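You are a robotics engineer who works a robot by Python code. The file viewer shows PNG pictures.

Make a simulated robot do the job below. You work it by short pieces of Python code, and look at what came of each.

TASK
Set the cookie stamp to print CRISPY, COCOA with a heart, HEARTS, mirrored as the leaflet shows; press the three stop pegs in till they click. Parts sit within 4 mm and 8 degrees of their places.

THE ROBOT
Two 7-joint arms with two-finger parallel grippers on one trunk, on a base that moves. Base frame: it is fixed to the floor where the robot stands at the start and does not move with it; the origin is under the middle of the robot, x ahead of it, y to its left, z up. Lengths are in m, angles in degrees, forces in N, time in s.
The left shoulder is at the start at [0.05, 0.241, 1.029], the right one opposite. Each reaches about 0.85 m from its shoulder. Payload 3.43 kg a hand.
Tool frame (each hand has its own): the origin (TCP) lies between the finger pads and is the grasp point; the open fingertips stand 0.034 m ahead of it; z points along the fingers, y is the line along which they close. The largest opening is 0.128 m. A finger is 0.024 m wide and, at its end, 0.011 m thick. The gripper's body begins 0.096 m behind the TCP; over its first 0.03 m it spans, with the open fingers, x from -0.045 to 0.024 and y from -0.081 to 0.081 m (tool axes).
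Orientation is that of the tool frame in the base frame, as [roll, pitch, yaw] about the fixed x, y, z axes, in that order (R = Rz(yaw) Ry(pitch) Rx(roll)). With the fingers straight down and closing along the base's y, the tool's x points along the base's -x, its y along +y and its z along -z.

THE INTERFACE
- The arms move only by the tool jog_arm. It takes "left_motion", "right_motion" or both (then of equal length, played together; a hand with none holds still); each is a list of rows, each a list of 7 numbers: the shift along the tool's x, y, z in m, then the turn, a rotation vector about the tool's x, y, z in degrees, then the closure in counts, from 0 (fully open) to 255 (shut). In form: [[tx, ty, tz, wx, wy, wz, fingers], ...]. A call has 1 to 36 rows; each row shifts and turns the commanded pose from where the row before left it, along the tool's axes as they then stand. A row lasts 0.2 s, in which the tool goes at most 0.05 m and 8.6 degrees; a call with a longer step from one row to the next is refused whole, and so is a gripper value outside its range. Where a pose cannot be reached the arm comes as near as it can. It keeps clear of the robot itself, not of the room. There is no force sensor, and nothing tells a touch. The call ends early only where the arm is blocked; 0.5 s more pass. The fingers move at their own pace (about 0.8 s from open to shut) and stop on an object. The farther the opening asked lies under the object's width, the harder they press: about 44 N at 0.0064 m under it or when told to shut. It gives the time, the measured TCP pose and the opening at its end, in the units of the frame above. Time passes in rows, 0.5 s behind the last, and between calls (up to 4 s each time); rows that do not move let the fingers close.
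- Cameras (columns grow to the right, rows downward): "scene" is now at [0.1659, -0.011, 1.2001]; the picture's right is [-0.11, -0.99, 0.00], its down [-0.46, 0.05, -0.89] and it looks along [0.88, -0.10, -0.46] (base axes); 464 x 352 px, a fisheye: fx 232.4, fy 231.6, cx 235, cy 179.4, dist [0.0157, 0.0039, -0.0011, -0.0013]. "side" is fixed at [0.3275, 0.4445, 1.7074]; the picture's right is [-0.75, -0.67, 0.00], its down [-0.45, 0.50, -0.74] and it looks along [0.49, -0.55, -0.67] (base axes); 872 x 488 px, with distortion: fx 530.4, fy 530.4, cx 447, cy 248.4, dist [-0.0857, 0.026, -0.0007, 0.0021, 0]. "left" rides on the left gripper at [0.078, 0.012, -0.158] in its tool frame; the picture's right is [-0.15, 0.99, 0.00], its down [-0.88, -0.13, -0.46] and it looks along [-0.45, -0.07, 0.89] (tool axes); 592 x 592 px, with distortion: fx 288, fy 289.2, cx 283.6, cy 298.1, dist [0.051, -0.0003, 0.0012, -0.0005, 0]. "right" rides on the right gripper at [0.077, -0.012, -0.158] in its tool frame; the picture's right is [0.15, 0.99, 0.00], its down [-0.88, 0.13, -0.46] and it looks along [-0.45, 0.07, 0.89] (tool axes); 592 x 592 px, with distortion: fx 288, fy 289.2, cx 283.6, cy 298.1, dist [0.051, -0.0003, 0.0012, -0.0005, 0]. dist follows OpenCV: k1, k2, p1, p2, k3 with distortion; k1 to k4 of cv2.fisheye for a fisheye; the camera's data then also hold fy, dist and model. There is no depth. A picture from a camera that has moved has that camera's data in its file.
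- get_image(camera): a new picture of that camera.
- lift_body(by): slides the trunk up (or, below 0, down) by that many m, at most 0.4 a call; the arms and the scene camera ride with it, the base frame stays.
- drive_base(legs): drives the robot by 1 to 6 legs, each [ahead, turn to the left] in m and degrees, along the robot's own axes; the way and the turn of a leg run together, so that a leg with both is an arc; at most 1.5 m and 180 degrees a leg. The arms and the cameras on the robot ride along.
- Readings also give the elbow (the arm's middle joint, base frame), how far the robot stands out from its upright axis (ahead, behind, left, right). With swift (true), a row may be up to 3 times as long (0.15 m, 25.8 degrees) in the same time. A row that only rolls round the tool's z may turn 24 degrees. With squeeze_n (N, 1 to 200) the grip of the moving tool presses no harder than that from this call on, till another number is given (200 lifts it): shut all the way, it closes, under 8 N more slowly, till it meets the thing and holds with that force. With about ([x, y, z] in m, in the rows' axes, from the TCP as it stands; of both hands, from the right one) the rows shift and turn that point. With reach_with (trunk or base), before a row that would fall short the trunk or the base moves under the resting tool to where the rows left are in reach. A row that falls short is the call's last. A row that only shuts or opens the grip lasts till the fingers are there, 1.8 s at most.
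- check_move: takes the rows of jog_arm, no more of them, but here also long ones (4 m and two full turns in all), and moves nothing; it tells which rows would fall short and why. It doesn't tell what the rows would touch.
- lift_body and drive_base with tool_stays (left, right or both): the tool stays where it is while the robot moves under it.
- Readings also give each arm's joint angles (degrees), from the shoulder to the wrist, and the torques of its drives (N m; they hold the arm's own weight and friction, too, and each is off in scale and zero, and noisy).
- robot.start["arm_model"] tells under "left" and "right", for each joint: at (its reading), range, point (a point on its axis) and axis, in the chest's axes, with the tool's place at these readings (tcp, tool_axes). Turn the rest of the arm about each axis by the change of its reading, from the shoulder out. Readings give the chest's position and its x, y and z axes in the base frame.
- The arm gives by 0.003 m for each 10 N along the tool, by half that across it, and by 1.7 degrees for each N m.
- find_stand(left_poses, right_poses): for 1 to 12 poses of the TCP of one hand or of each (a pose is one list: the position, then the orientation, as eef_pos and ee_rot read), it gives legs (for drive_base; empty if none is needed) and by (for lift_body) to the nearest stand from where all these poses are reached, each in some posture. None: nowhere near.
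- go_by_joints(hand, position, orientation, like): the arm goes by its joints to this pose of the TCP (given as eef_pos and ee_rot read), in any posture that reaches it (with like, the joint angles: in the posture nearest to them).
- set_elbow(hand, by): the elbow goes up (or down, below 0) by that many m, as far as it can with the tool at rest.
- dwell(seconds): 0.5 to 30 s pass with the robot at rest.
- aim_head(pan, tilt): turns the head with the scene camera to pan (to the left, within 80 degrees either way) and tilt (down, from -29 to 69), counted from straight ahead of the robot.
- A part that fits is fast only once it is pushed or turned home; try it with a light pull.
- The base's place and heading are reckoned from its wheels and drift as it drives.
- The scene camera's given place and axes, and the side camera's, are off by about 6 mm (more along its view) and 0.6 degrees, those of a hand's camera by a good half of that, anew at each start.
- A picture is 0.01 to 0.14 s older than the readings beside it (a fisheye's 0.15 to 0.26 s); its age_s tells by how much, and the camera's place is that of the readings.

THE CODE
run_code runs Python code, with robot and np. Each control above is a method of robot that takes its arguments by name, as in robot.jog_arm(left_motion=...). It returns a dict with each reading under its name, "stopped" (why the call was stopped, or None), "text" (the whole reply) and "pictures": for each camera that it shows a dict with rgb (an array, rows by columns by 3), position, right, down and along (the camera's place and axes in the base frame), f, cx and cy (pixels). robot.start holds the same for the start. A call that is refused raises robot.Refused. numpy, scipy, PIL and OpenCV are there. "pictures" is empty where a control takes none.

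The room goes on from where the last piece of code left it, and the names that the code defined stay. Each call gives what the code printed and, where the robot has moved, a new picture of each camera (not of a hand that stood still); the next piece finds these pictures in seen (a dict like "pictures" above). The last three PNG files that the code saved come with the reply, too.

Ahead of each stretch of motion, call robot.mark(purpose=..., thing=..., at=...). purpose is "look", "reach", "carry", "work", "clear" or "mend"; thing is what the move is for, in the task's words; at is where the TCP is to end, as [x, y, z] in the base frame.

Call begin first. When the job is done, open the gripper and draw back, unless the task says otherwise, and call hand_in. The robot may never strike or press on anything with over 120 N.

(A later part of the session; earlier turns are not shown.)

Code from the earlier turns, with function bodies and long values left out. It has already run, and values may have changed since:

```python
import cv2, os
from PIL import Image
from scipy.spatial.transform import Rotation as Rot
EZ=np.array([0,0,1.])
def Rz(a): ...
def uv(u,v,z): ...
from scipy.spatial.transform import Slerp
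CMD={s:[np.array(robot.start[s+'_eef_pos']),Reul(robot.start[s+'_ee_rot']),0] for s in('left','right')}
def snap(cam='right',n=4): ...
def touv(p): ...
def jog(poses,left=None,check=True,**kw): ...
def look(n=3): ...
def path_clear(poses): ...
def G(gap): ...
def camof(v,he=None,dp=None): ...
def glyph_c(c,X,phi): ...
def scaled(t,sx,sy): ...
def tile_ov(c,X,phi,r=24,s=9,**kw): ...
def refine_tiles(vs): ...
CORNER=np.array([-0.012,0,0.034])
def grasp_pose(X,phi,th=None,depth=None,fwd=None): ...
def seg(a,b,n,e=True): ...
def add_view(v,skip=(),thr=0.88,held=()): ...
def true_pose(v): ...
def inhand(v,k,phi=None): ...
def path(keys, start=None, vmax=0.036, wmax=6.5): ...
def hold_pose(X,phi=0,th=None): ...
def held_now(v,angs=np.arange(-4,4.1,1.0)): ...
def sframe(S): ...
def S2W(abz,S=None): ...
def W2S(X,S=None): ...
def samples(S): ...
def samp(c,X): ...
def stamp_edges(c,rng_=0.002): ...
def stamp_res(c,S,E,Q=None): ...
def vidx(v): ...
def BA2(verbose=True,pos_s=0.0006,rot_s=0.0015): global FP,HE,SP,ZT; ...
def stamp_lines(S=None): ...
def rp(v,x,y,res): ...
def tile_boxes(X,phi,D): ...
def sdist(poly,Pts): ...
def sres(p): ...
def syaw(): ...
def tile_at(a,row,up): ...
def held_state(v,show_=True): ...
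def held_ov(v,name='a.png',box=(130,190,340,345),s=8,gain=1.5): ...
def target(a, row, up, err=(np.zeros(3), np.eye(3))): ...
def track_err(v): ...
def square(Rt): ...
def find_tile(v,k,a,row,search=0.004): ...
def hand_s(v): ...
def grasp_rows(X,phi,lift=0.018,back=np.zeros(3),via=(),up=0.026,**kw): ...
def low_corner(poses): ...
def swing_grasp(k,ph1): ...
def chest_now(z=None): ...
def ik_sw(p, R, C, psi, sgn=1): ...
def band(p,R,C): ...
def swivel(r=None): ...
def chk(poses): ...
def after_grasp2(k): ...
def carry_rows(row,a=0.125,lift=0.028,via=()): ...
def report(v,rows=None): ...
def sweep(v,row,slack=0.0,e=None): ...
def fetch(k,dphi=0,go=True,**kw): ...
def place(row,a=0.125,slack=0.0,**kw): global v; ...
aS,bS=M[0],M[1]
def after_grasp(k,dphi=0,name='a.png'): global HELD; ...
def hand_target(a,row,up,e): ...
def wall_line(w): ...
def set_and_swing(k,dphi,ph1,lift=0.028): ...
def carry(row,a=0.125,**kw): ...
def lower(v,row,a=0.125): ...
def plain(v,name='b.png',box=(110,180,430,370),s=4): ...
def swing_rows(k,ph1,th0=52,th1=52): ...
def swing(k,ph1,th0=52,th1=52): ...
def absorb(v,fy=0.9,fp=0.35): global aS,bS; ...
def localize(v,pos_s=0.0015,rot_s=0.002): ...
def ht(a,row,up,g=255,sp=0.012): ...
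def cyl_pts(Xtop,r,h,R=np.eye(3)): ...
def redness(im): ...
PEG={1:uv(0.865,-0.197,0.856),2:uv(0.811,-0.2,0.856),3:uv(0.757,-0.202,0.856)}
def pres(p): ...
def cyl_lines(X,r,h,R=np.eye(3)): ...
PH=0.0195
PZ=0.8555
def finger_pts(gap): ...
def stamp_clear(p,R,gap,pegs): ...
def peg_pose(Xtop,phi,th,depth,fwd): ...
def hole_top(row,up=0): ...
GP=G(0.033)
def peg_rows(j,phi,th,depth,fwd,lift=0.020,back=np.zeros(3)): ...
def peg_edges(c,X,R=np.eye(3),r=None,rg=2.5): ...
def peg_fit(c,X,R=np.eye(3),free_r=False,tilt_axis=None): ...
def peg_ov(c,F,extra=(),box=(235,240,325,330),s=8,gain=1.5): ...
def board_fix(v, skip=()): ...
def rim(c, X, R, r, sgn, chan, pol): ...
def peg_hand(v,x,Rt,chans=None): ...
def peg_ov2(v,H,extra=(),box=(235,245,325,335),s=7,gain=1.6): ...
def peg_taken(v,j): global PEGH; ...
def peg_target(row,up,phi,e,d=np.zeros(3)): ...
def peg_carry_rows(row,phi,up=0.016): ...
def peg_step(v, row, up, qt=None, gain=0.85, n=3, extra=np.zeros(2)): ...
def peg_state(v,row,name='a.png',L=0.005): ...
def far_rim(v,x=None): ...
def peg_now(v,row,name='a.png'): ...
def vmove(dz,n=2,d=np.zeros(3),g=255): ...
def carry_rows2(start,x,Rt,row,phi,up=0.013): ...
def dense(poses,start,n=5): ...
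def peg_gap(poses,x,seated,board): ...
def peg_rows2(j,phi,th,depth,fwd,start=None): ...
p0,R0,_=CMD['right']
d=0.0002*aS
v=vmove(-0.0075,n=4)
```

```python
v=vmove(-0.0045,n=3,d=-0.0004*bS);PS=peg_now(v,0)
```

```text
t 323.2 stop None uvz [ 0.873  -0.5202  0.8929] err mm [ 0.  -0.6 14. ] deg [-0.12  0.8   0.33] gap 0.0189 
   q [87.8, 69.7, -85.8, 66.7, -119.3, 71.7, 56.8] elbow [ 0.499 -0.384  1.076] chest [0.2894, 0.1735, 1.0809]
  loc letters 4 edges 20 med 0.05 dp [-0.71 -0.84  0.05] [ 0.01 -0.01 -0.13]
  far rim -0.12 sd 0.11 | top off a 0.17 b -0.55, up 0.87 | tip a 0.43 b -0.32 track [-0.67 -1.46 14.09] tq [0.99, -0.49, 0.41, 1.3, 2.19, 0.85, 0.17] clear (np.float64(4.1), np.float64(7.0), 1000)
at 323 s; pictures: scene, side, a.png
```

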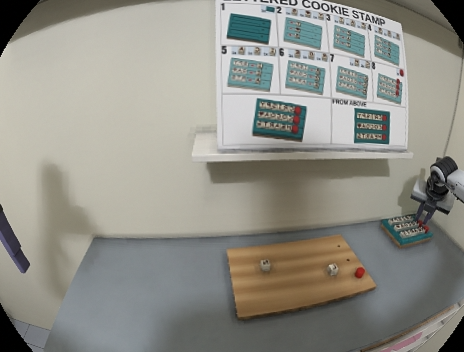

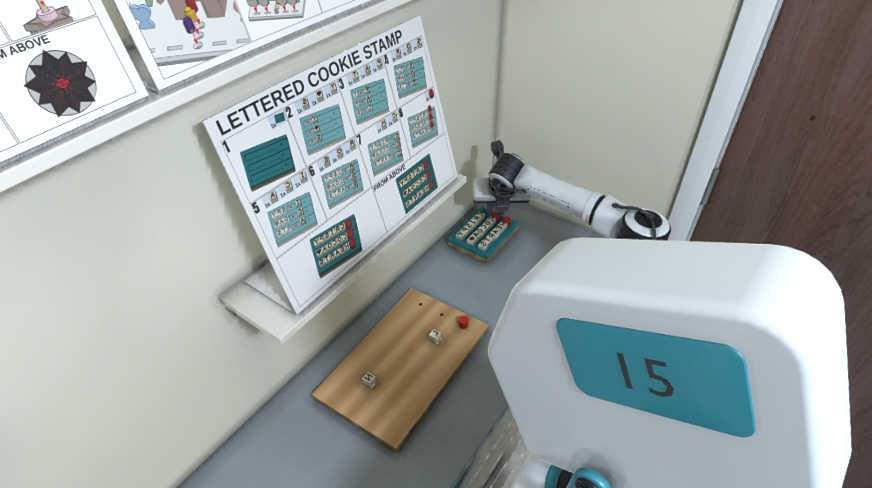

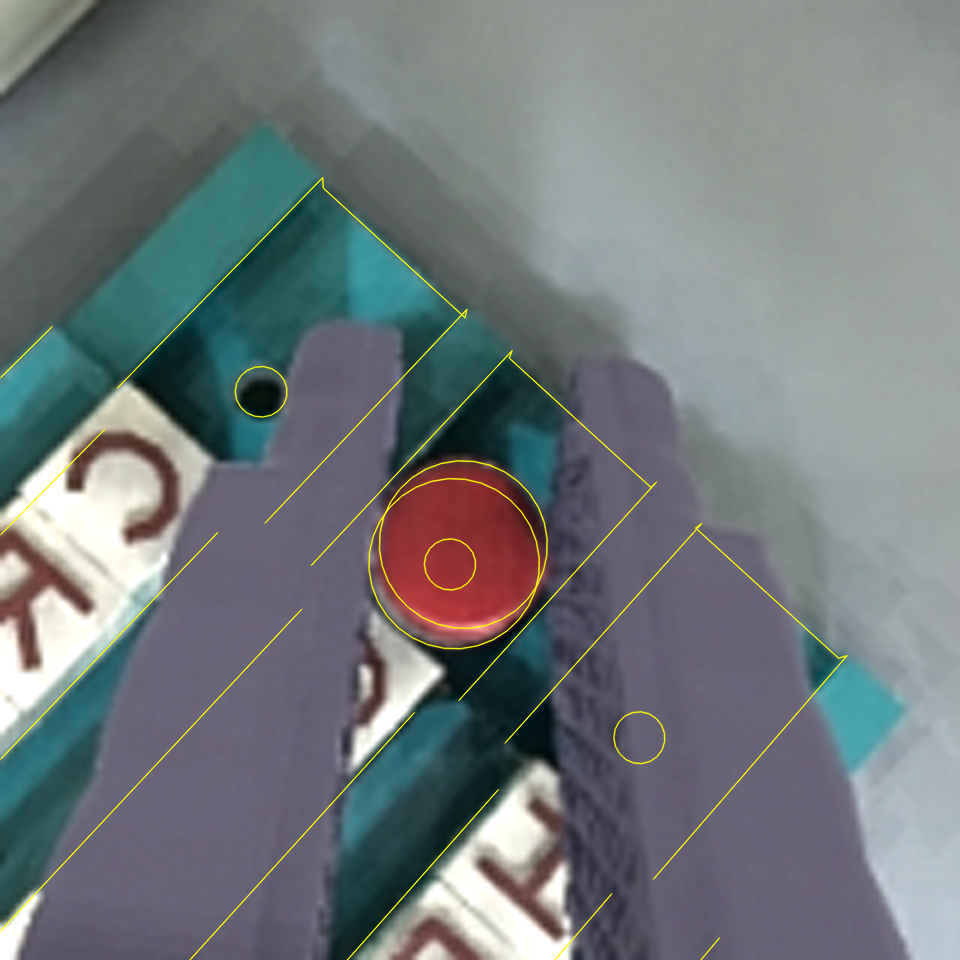

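```python
p,R=true_pose(v);print(stamp_clear(p,R,0.021,[-1]))
robot.mark(purpose='work',thing='light pull on the middle stop peg',at=list(map(float,CMD['right'][0]+0.016*EZ)))
v=vmove(0.0162,n=4);PS=peg_now(v,0)
```

```text
(np.float64(4.1), np.float64(7.0), np.float64(5.9))
t 324.5 stop None uvz [ 0.8723 -0.52    0.8944] err mm [-0.7 -0.4 -0.7] deg [-0.61 -0.1   0.17] gap 0.0189 
   q [88.5, 69.2, -85.4, 66.0, -118.7, 73.2, 55.5] elbow [ 0.499 -0.384  1.078] chest [0.2933, 0.1708, 1.081]
  loc letters 5 edges 20 med 0.09 dp [ 0.91 -1.38 -1.35] [ 0.07 -0.03 -0.04]
  far rim -0.11 sd 0.10 | top off a 0.27 b -0.16, up 0.88 | tip a 0.31 b -0.31 track [ 0.16 -1.8  -2.01] tq [13.62, -0.25, 7.9, 0.61, -0.76, -0.54, 0.11] clear (np.float64(4.0), np.float64(6.8), 1000)
at 324 s; pictures: scene, side, a.png
```

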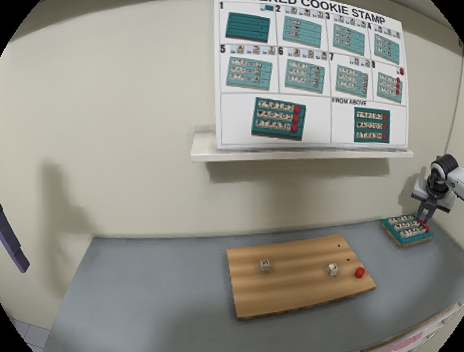

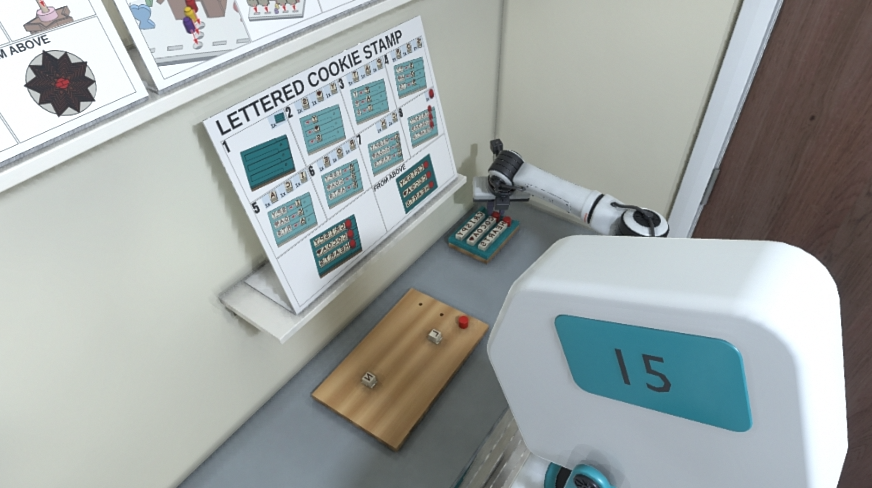

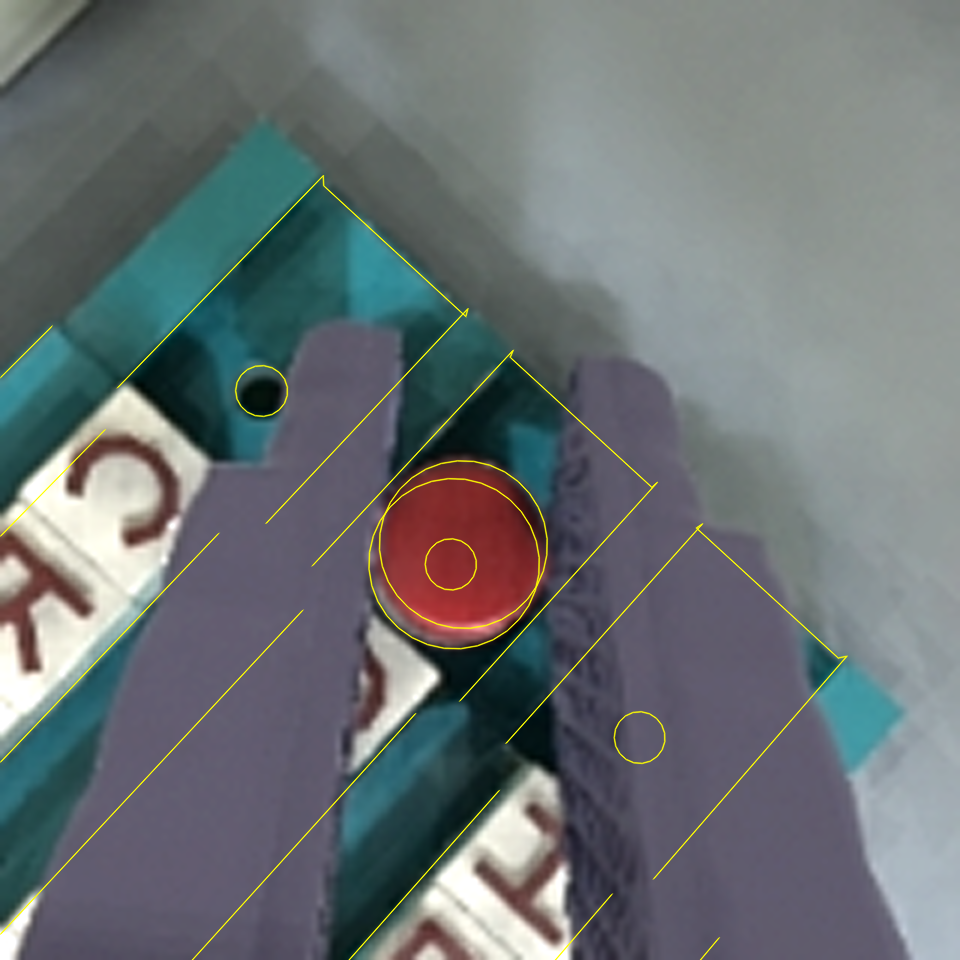

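```python
p,R=true_pose(v)
print([stamp_clear(p,R,g,[-1]) for g in(0.024,0.027,0.030)])
def peg_rows3(j,phi,th,depth,fwd,start=None):
    p0,R0,g0=start or CMD['right'];pg,Rg=peg_pose(PEG[j]-uv(-0.0002,-0.0004,0.0004),phi,th,depth,fwd);sl=Slerp([0,1],Rot.from_matrix([R0,Rg]))
    Rm=sl(0.45).as_matrix();Rn=sl(0.93).as_matrix();G_=touv(pg+Rg@CORNER)
    keys=[(p0+0.020*EZ,R0,g0,0.010),(uv(0.805,-0.40,0.880)-Rm@CORNER,Rm,GP),(uv(G_[0]+0.004,G_[1]-0.03,0.872)-Rn@CORNER,Rn,GP),(pg+0.014*EZ,Rg,GP,0.016),(pg,Rg,GP,0.006)]
    return path(keys,start=(p0,R0,g0)),pg
def carry_rows3(start,x,Rt,row,phi,up=0.013):
    p0,R0,_=start;Re=Rz(6.9+phi)@Rt.T;pe=hole_top(row,up)-Re@x-uv(0.0002,-0.0010,0.0);sl=Slerp([0,1],Rot.from_matrix([R0,Re]))
    def at(u_,v_,z_,s): R=sl(s).as_matrix();return uv(u_,v_,z_+PH)-R@x,R,255
    X0=touv(p0+R0@x);E=touv(hole_top(row))
    keys=[(p0+0.014*EZ,R0,255,0.005),at(X0[0]+0.002,X0[1]-0.022,0.862,0.03)+(0.014,),at(0.780,-0.375,0.874,0.45),at(0.812,-0.465,0.886,0.75),at(E[0]-0.010,E[1]+0.005,0.885,1.0)+(0.026,),(pe+0.014*EZ,Re,255,0.012),(pe,Re,255,0.007)]
    return path(keys,start=start),pe
p0,R0,_=CMD['right'];st=(p0,R0,G(0.027))
for ph_ in(-35,-20,0,20):
    poses,pg=peg_rows3(3,ph_,33,0.0075,0.0025,start=st)
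    Rg=poses[-1][1];f=Rg[:,0]*[1,1,0];f/=np.linalg.norm(f);Rt=Rg.T@np.array([f,np.cross(EZ,f),EZ]).T;x=Rg.T@(PEG[3]-pg)
    c2,pe=carry_rows3(poses[-1],x,Rt,1,-51)
    d1=dense(poses,st);d2=dense(c2,poses[-1])
    print(ph_,len(poses),len(c2),np.round(path_clear(d1)*1000),np.round(path_clear(d2)*1000),peg_gap([(p+uv(0,-0.001,0),R,g) for p,R,g in d2],x,[-1,0],[]))
    print('  fingers/stamp',np.min([stamp_clear(p,R,0.030,[-1,0])[0::2] for p,R,g in d1[15:]],0),np.min([stamp_clear(p,R,0.021,[-1,0])[0::2] for p,R,g in d2],0),'home',stamp_clear(pe-0.0142*EZ+uv(0,-0.001,0),c2[-1][1],0.021,[-1,0]))
    fp=finger_pts(0.033)
    print('  fingers/peg',min(np.hypot(np.maximum(np.linalg.norm((p+fp@R.T-PEG[3])[:,:2],axis=1)-0.011,0),np.maximum((p+fp@R.T)[:,2]-PZ,0)).min() for p,R,g in d1)*1000)
    print('   ',chk(poses)[:300]);print('   ',chk(poses[::2]+[poses[-1]]+c2[::2]+[c2[-1],(pe-0.025*EZ,c2[-1][1],255)])[:400])
```

```text
[(np.float64(2.5), np.float64(6.6), np.float64(6.1)), (np.float64(1.0), np.float64(6.5), np.float64(6.0)), (np.float64(0.0), np.float64(6.5), np.float64(5.9))]
-35 17 21 [ 52.  31. 119.  88.] [ 23.  45. 114.  88.] [   1.5   10.9 1000. ]
  fingers/stamp [16.2 15.5] [ 9.4 12.6] home (np.float64(1.6), np.float64(4.0), np.float64(5.5))
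  fingers/peg 5.059661925134636
    every row is in reach
    every row is in reach
-20 17 20 [ 52.  36. 119.  88.] [ 23.  48. 114.  88.] [   1.5   10.9 1000. ]
  fingers/stamp [16.1 15.4] [ 9.4 12.7] home (np.float64(1.6), np.float64(4.0), np.float64(5.6))
  fingers/peg 5.056640881543756
    every row is in reach
    every row is in reach
0 17 20 [ 52.  42. 119.  88.] [ 23.  50. 114.  88.] [   1.5   10.9 1000. ]
  fingers/stamp [16.1 15.4] [ 9.5 12.8] home (np.float64(1.7), np.float64(4.0), np.float64(5.7))
  fingers/peg 5.1000167085673045
    every row is in reach
    every row is in reach
20 18 21 [ 52.  47. 119.  88.] [ 23.  52. 114.  88.] [   1.5   10.9 1000. ]
  fingers/stamp [16.2 15.5] [ 9.6 12.9] home (np.float64(1.8), np.float64(4.0), np.float64(5.8))
  fingers/peg 5.192845416959018
    every row is in reach
    every row is in reach
at 324 s; pictures: scene, side
```

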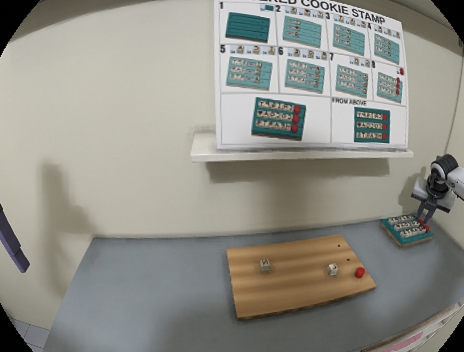

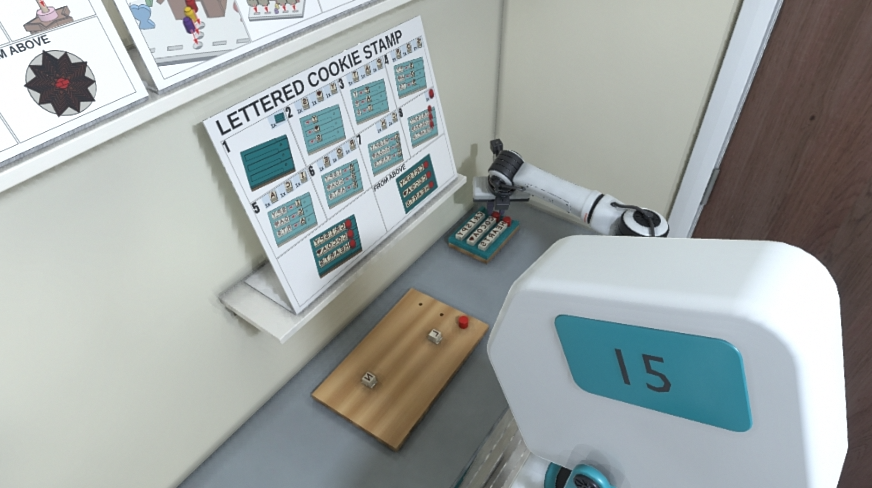

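```python
p0,R0,_=CMD['right']
robot.mark(purpose='clear',thing='middle stop peg',at=list(map(float,p0+0.02*EZ)))
jog([(p0,R0,G(0.026))])
vrel2=look(4);localize(vrel2)
poses,pg=peg_rows3(3,-25,33,0.0075,0.0025)
robot.mark(purpose='reach',thing='third stop peg',at=list(map(float,pg)))
jog(poses)
v=look(4);board_fix(v)
F=peg_fit(camof(v),PEG[3],free_r=True);p,R=true_pose(v);f=R[:,0]*[1,1,0];f/=np.linalg.norm(f)
print({k:x for k,x in F.items() if np.size(x)<4});print('tool',(R.T@(F['X']-p)*1000).round(2),'moved',(touv(F['X']-PEG[3])*1000).round(2),'fwd',(p+R@CORNER-F['X'])@f*1000,'depth',(F['X']-p-R@CORNER)[2]*1000)
plain(v);plain(vrel2,'c.png',box=(200,200,360,360),s=6)
sd2_=snap('side',n=8)
Image.fromarray(cv2.resize(np.asarray(sd2_['rgb'])[195:270,440:530],None,fx=11,fy=11,interpolation=cv2.INTER_CUBIC)).save('d.png')
```

```text
t 325.6 stop None uvz [ 0.8737 -0.5198  0.8956] err mm [ 0.7 -0.3  0.5] deg [-0.61 -0.1   0.17] gap 0.0259 
   q [88.6, 69.2, -85.4, 65.8, -118.6, 73.2, 55.4] elbow [ 0.502 -0.383  1.081] chest [0.2931, 0.1709, 1.0811]
  loc letters 5 edges 21 med 0.09 dp [-0.48 -1.45  0.06] [ 0.02 -0.04  0.  ]
t 329.3 stop None uvz [ 0.7521 -0.1924  0.8826] err mm [ 0.9  2.  -0.1] deg [-0.47  0.2   0.42] gap 0.0329 
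   q [88.5, 73.4, -88.0, 134.4, -123.1, 89.5, 87.6] elbow [ 0.479 -0.394  1.077] chest [0.2921, 0.1724, 1.0793]
  board landmarks 1 [0.49 0.65 0.2 ]
{'X': array([ 0.7748, -0.1061,  0.8555]), 'r': np.float64(0.009870296152316644), 'tilt': np.float64(0.0), 'rms': np.float64(0.6008214566606591)}
tool [-10.6    2.52  26.29] moved [ 0.   -1.13  0.  ] fwd 3.0523688841983496 depth 7.2297778045538195
at 329 s; pictures: scene, right, side, b.png, c.png, d.png
```

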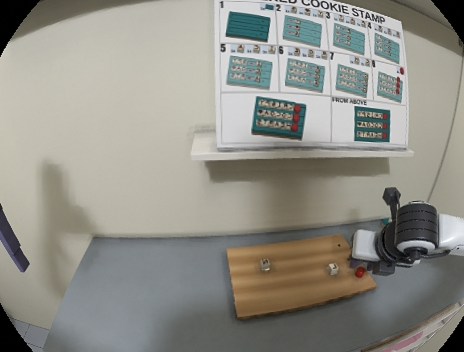

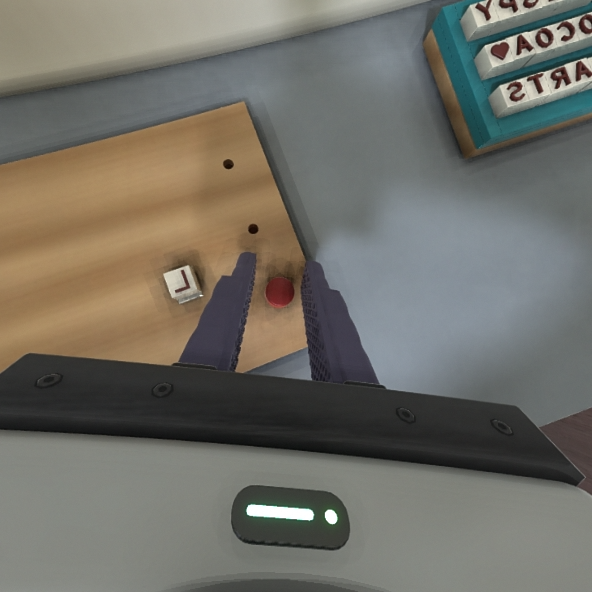

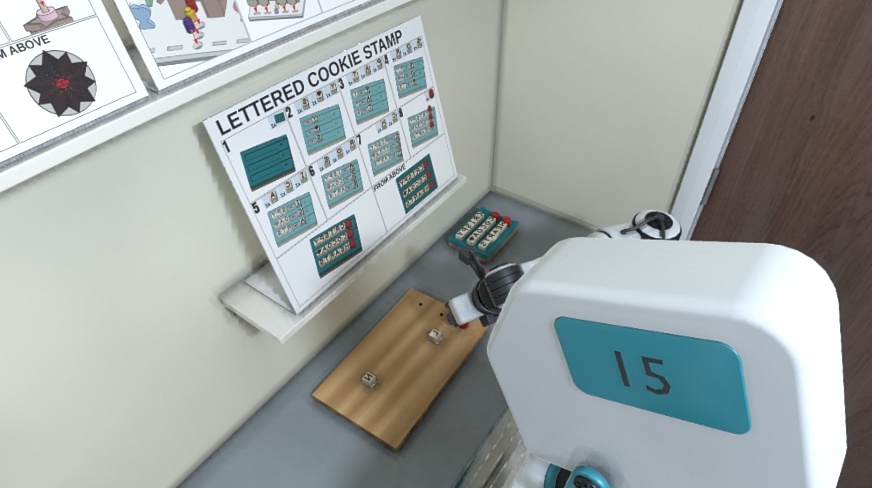

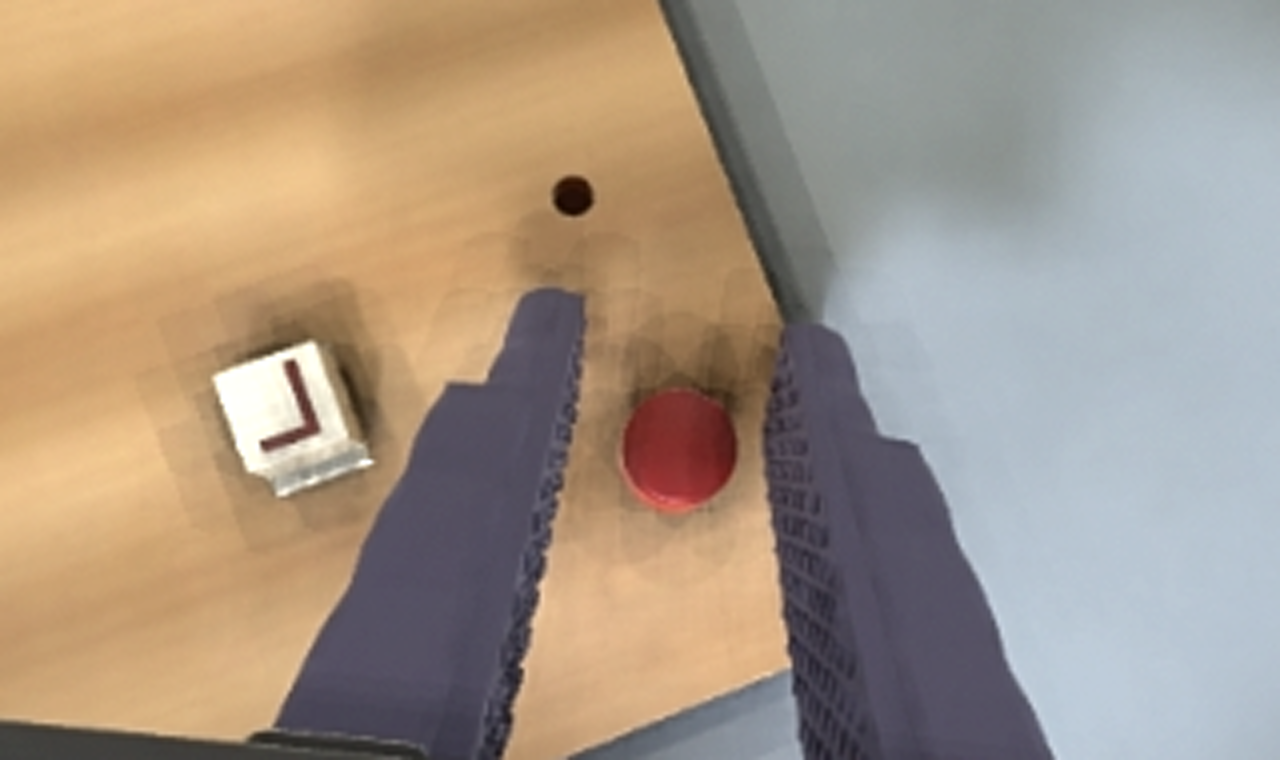

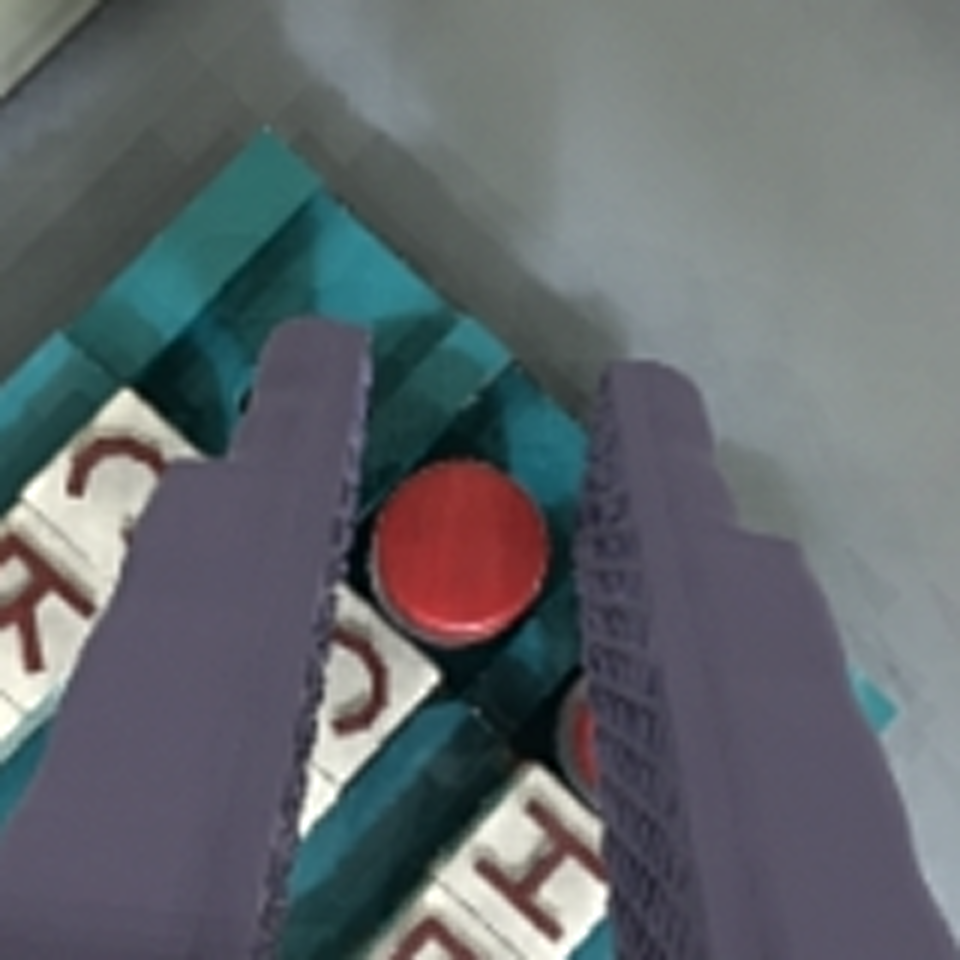

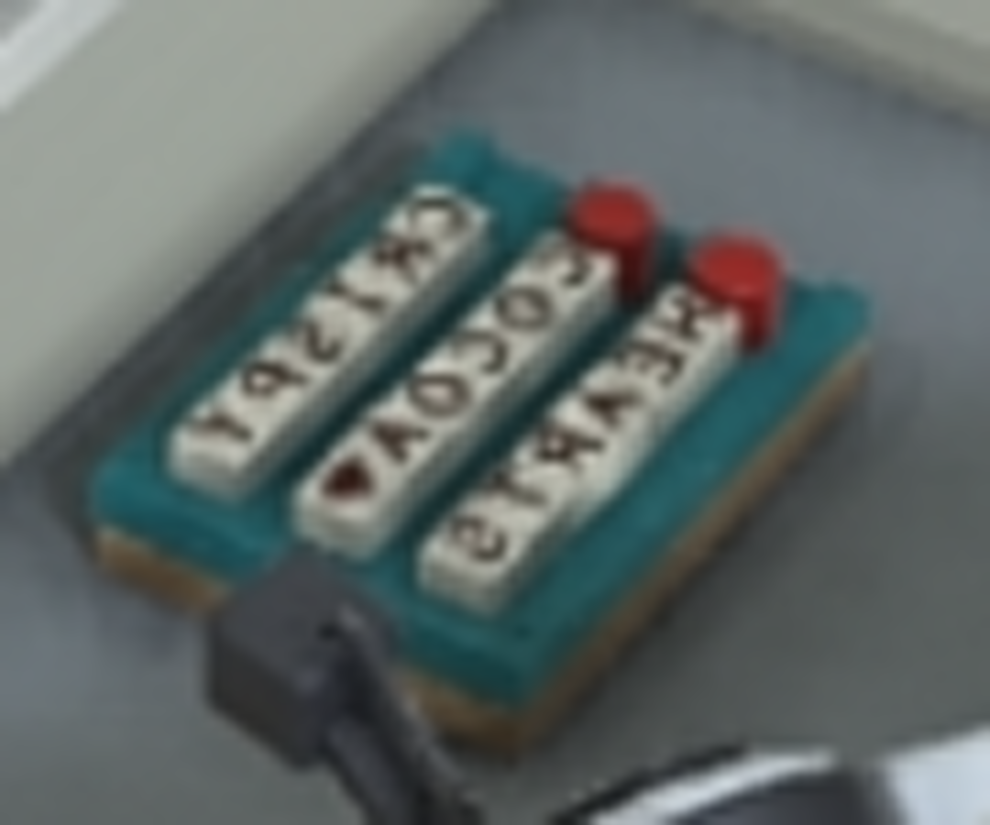

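```python
p0,R0,_=CMD['right']
d=R0[:,1]*0.0024-f*0.0003
vopen3=v;PEG[3]=F['X'].copy()
jog([(p0+d,R0,GP),(p0+d,R0,255)],squeeze_n=40)
v=look(4);board_fix(v)
H=peg_taken(v,3)
Image.fromarray(peg_ov2(v,H,[],box=(230,240,330,340),s=9)).save('a.png')
print(far_rim(v))
```

```text
t 330.2 stop None uvz [ 0.7518 -0.1951  0.8828] err mm [1.9 1.2 0.1] deg [-0.25  0.1  -0.08] gap 0.0187 
   q [88.4, 74.5, -87.9, 134.7, -123.0, 88.8, 86.6] elbow [ 0.471 -0.395  1.076] chest [0.292, 0.1725, 1.0793]
  board landmarks 1 [0.25 0.34 0.13]
  peg in hand [-11.29   0.12  25.81] disc -0.00 low rim -1.10 [0.68 0.63 0.16] corner depth 7.3 fwd 3.9
(np.float64(0.4378545114024118), np.float64(0.1348399724926482))
at 330 s; pictures: scene, right, side, a.png
```

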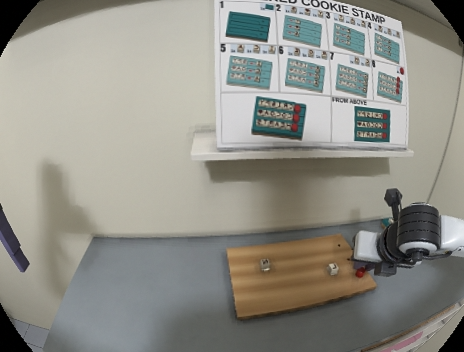

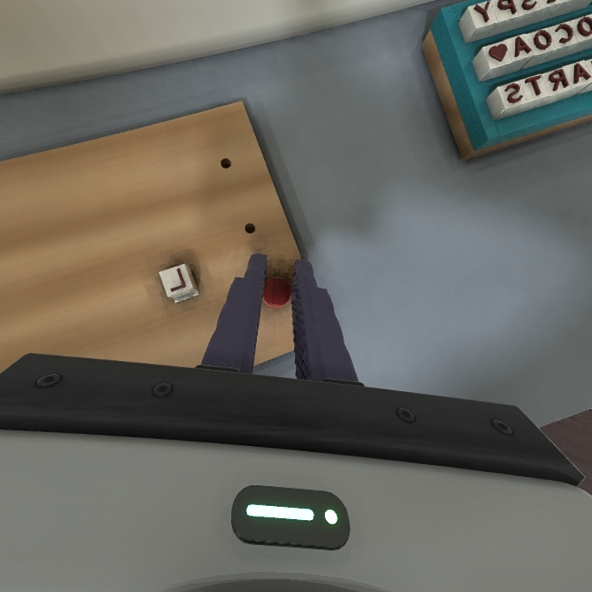

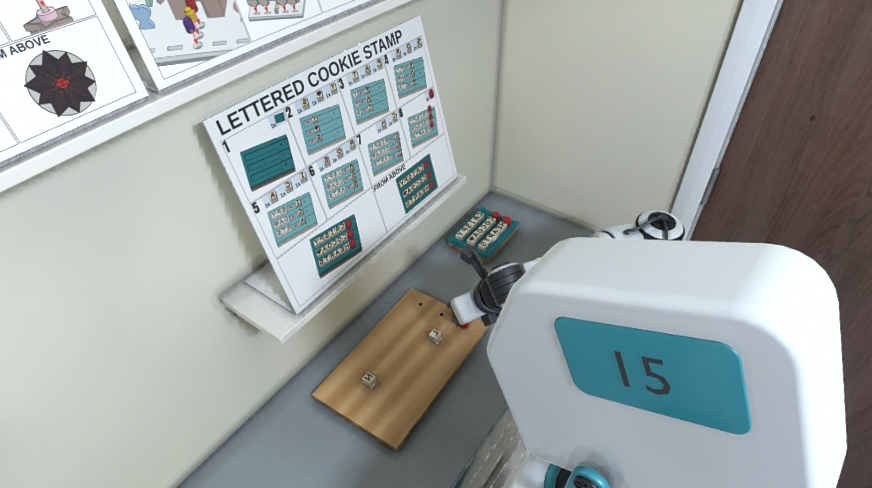

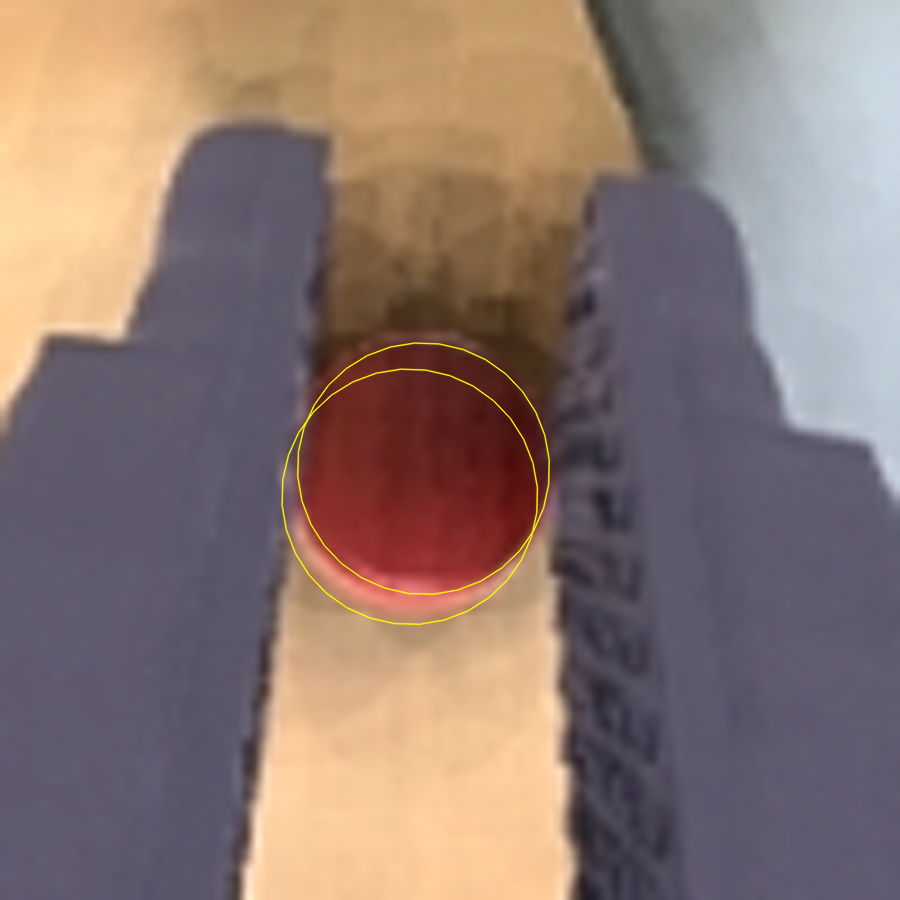

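```python
absorb(vrel2)
PEGH['x']=PEGH['x']+0.00045*PEGH['R'][:,0]
c2,pe=carry_rows3(tuple(CMD['right']),PEGH['x'],PEGH['R'],1,-52,up=0.0135)
c2=[(p+0.0004*aS*min(1,i/10),R,g) for i,(p,R,g) in enumerate(c2)]
d2=dense(c2,tuple(CMD['right']))
print(np.round(path_clear(d2)*1000),peg_gap([(p+uv(0,-0.001,0),R,g) for p,R,g in d2],PEGH['x'],[-1,0],[]),stamp_clear(pe-0.0147*EZ+uv(0,-0.001,0),c2[-1][1],0.021,[-1,0]))
robot.mark(purpose='carry',thing='third stop peg to the far hole',at=list(map(float,pe)))
jog(c2)
v=look(4);localize(v);PS=peg_now(v,1)
plain(v)
```

```text
loc letters 5 edges 21 med 0.08 dp [-0.48 -1.47  0.06] [ 0.02 -0.04 -0.  ]
[ 21.  46. 115.  88.] [   1.9   10.9 1000. ] (np.float64(2.9), np.float64(4.8), np.float64(6.2))
t 334.6 stop None uvz [ 0.9051 -0.5206  0.9056] err mm [-0.9  0.3 -0.1] deg [-0.25  0.1   0.08] gap 0.0187 
   q [92.2, 62.6, -88.3, 55.2, -116.0, 71.1, 49.3] elbow [ 0.531 -0.367  1.088] chest [0.2925, 0.1717, 1.0792]
  loc letters 1 edges 13 med 0.07 dp [ 0.29 -2.08  1.18] [-0.01 -0.03 -0.02]
  far rim -0.00 sd 0.11 | top off a 1.27 b -0.89, up 14.56 | tip a 1.35 b -0.91 track [-0.65 -1.77  1.05] tq [12.68, -0.05, 6.21, 0.3, -0.43, -0.4, 0.06] clear (np.float64(12.7), np.float64(20.5), 1000)
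at 335 s; pictures: scene, right, side, a.png, b.png
```

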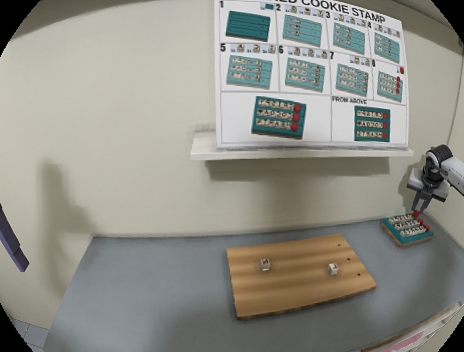

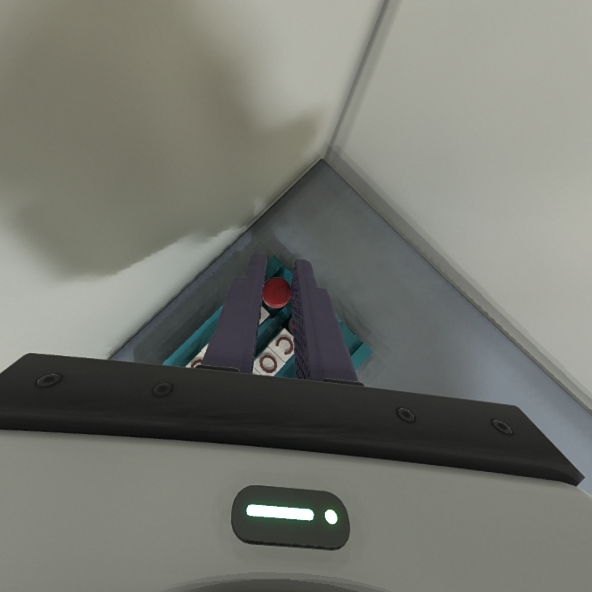

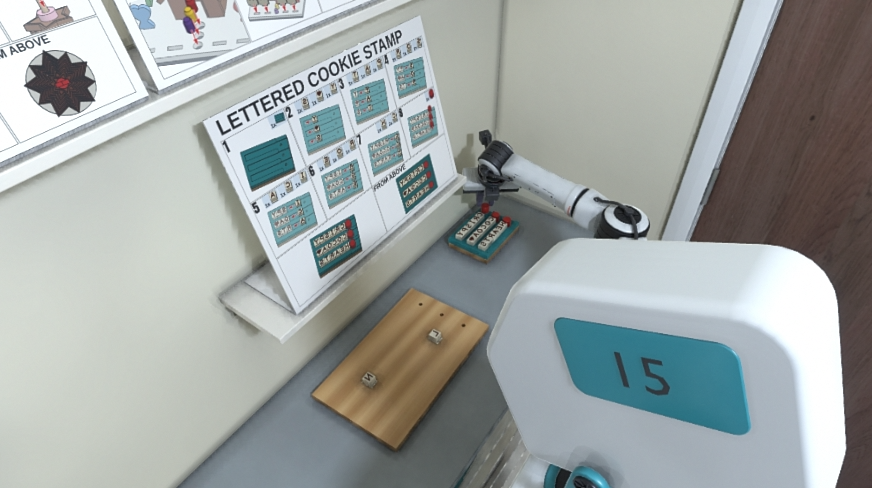

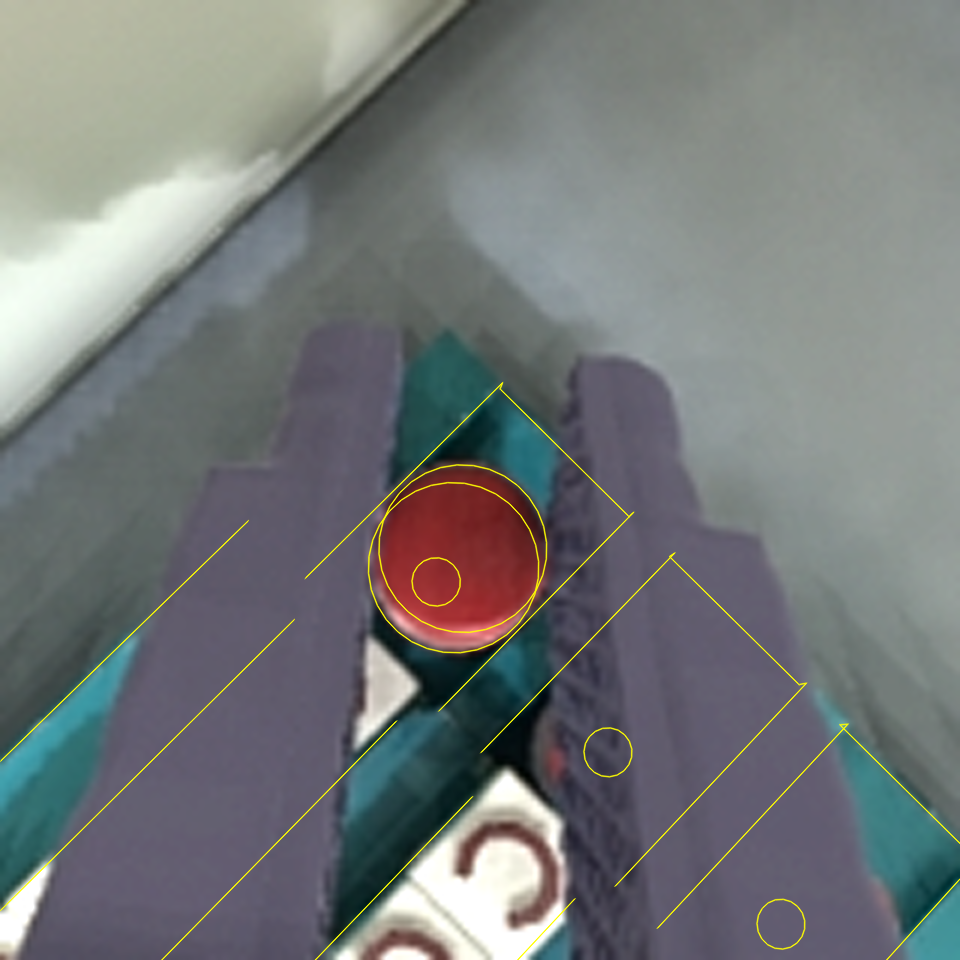

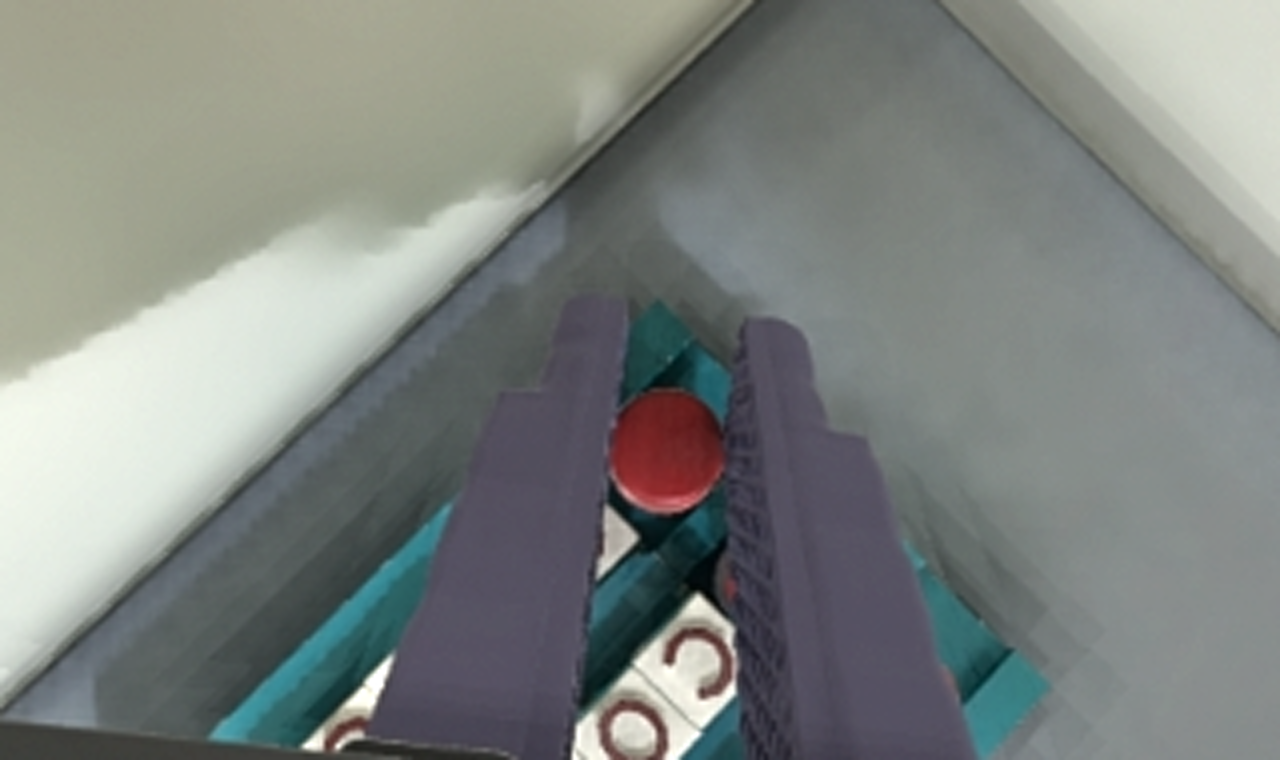

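```python
robot.mark(purpose='work',thing='press the third stop peg into the far hole',at=list(map(float,CMD['right'][0]-0.015*EZ)))
p0,R0,_=CMD['right'];d=-0.00115*aS+0.0007*bS
jog([(p0+d-0.0015*EZ,R0,255),(p0+d-0.0035*EZ,R0,255),(p0+d-0.0050*EZ,R0,255)])
v=look(4);localize(v);PS=peg_now(v,1)
```

```text
t 335.5 stop None uvz [ 0.9058 -0.5203  0.9009] err mm [-1.  -0.5  0.2] deg [-0.25  0.1   0.08] gap 0.0187 
   q [91.6, 62.7, -88.3, 55.6, -116.1, 70.6, 49.9] elbow [ 0.53  -0.367  1.082] chest [0.2926, 0.1717, 1.0792]
  loc letters 1 edges 12 med 0.08 dp [-0.19 -1.15  0.42] [ 0.02 -0.01 -0.08]
  far rim 0.10 sd 0.05 | top off a 0.01 b -0.74, up 9.10 | tip a 0.08 b -0.76 track [-1.19 -1.67  0.59] tq [12.72, 0.15, 5.92, 0.54, -0.47, -0.37, 0.1] clear (np.float64(8.3), np.float64(15.0), 1000)
at 336 s; pictures: scene, right, side, a.png
```

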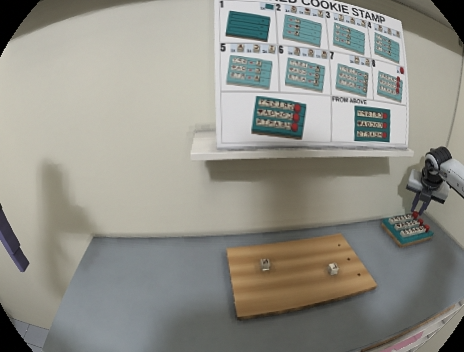

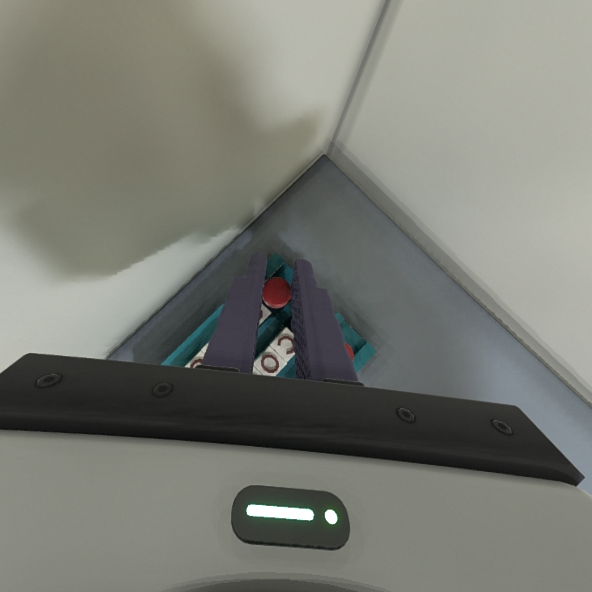

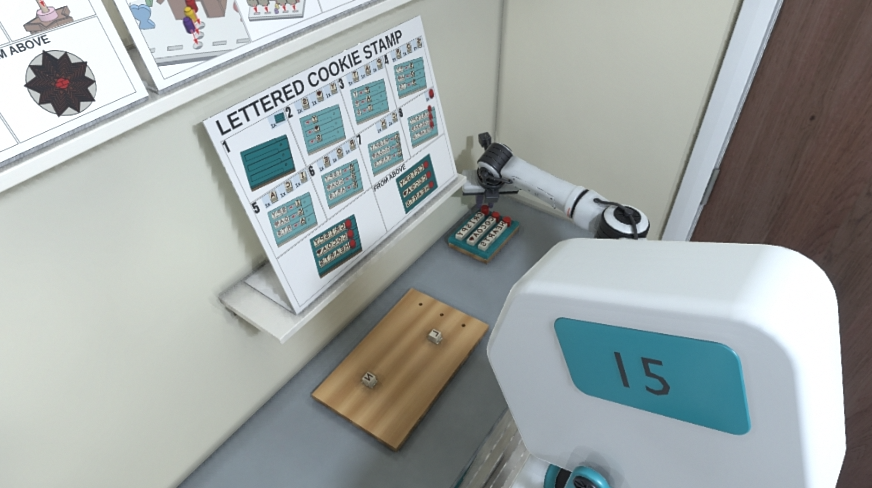

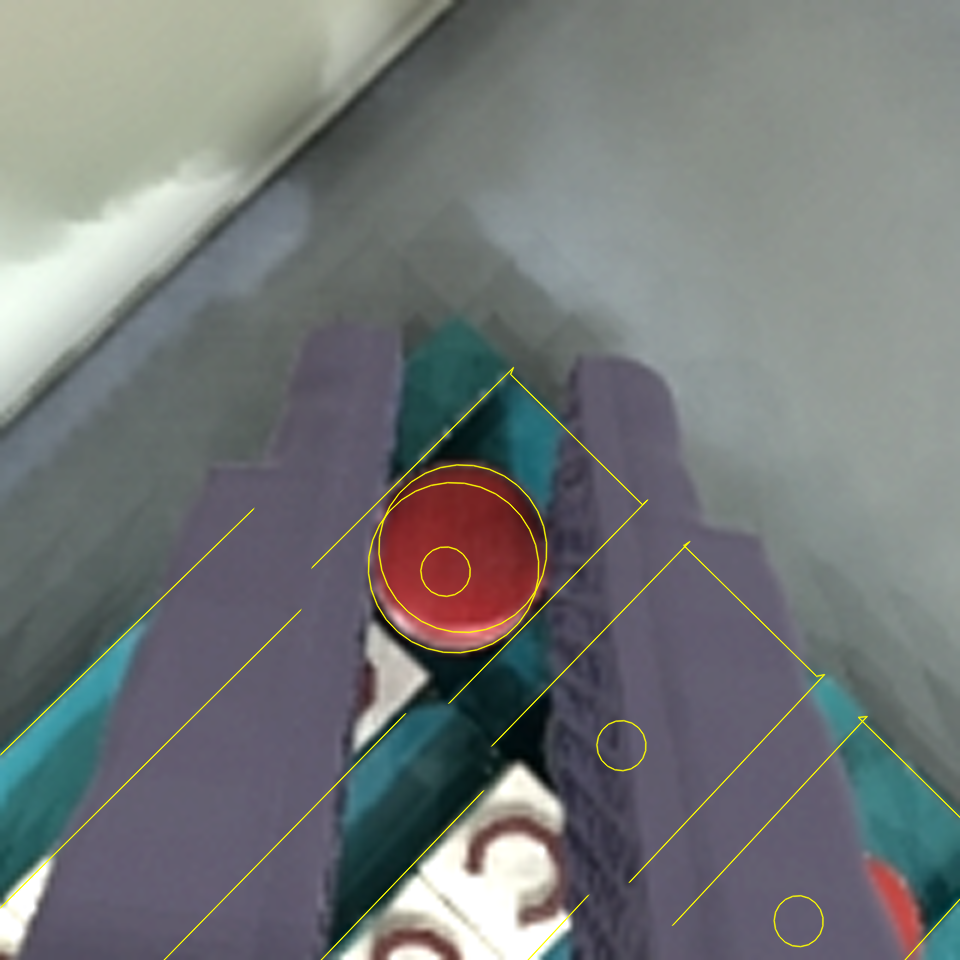

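```python
p0,R0,_=CMD['right'];d=0.00005*aS+0.0006*bS
jog([(p0+d-z*EZ,R0,255) for z in(0.0008,0.0025,0.0045,0.007,0.0095)])
v=look(4);localize(v);PS=peg_now(v,1)
```

```text
t 336.8 stop None uvz [ 0.9056 -0.5201  0.8969] err mm [-1.8 -0.2  5.7] deg [-0.32  0.4   0.33] gap 0.0187 
   q [90.8, 62.6, -88.4, 55.4, -116.2, 69.7, 50.4] elbow [ 0.53  -0.364  1.083] chest [0.2912, 0.1724, 1.0788]
  loc letters 0 edges 10 med 0.18 dp [ 0.95 -0.95 -1.12] [-0.01 -0.01  0.06]
  far rim -0.00 sd 0.05 | top off a -0.30 b 0.34, up 3.59 | tip a -0.14 b 0.41 track [-0.83 -1.2   4.55] tq [9.64, -0.07, 4.14, 0.68, 0.19, 0.0, 0.13] clear (np.float64(5.7), np.float64(9.5), 1000)
at 337 s; pictures: scene, right, side, a.png
```

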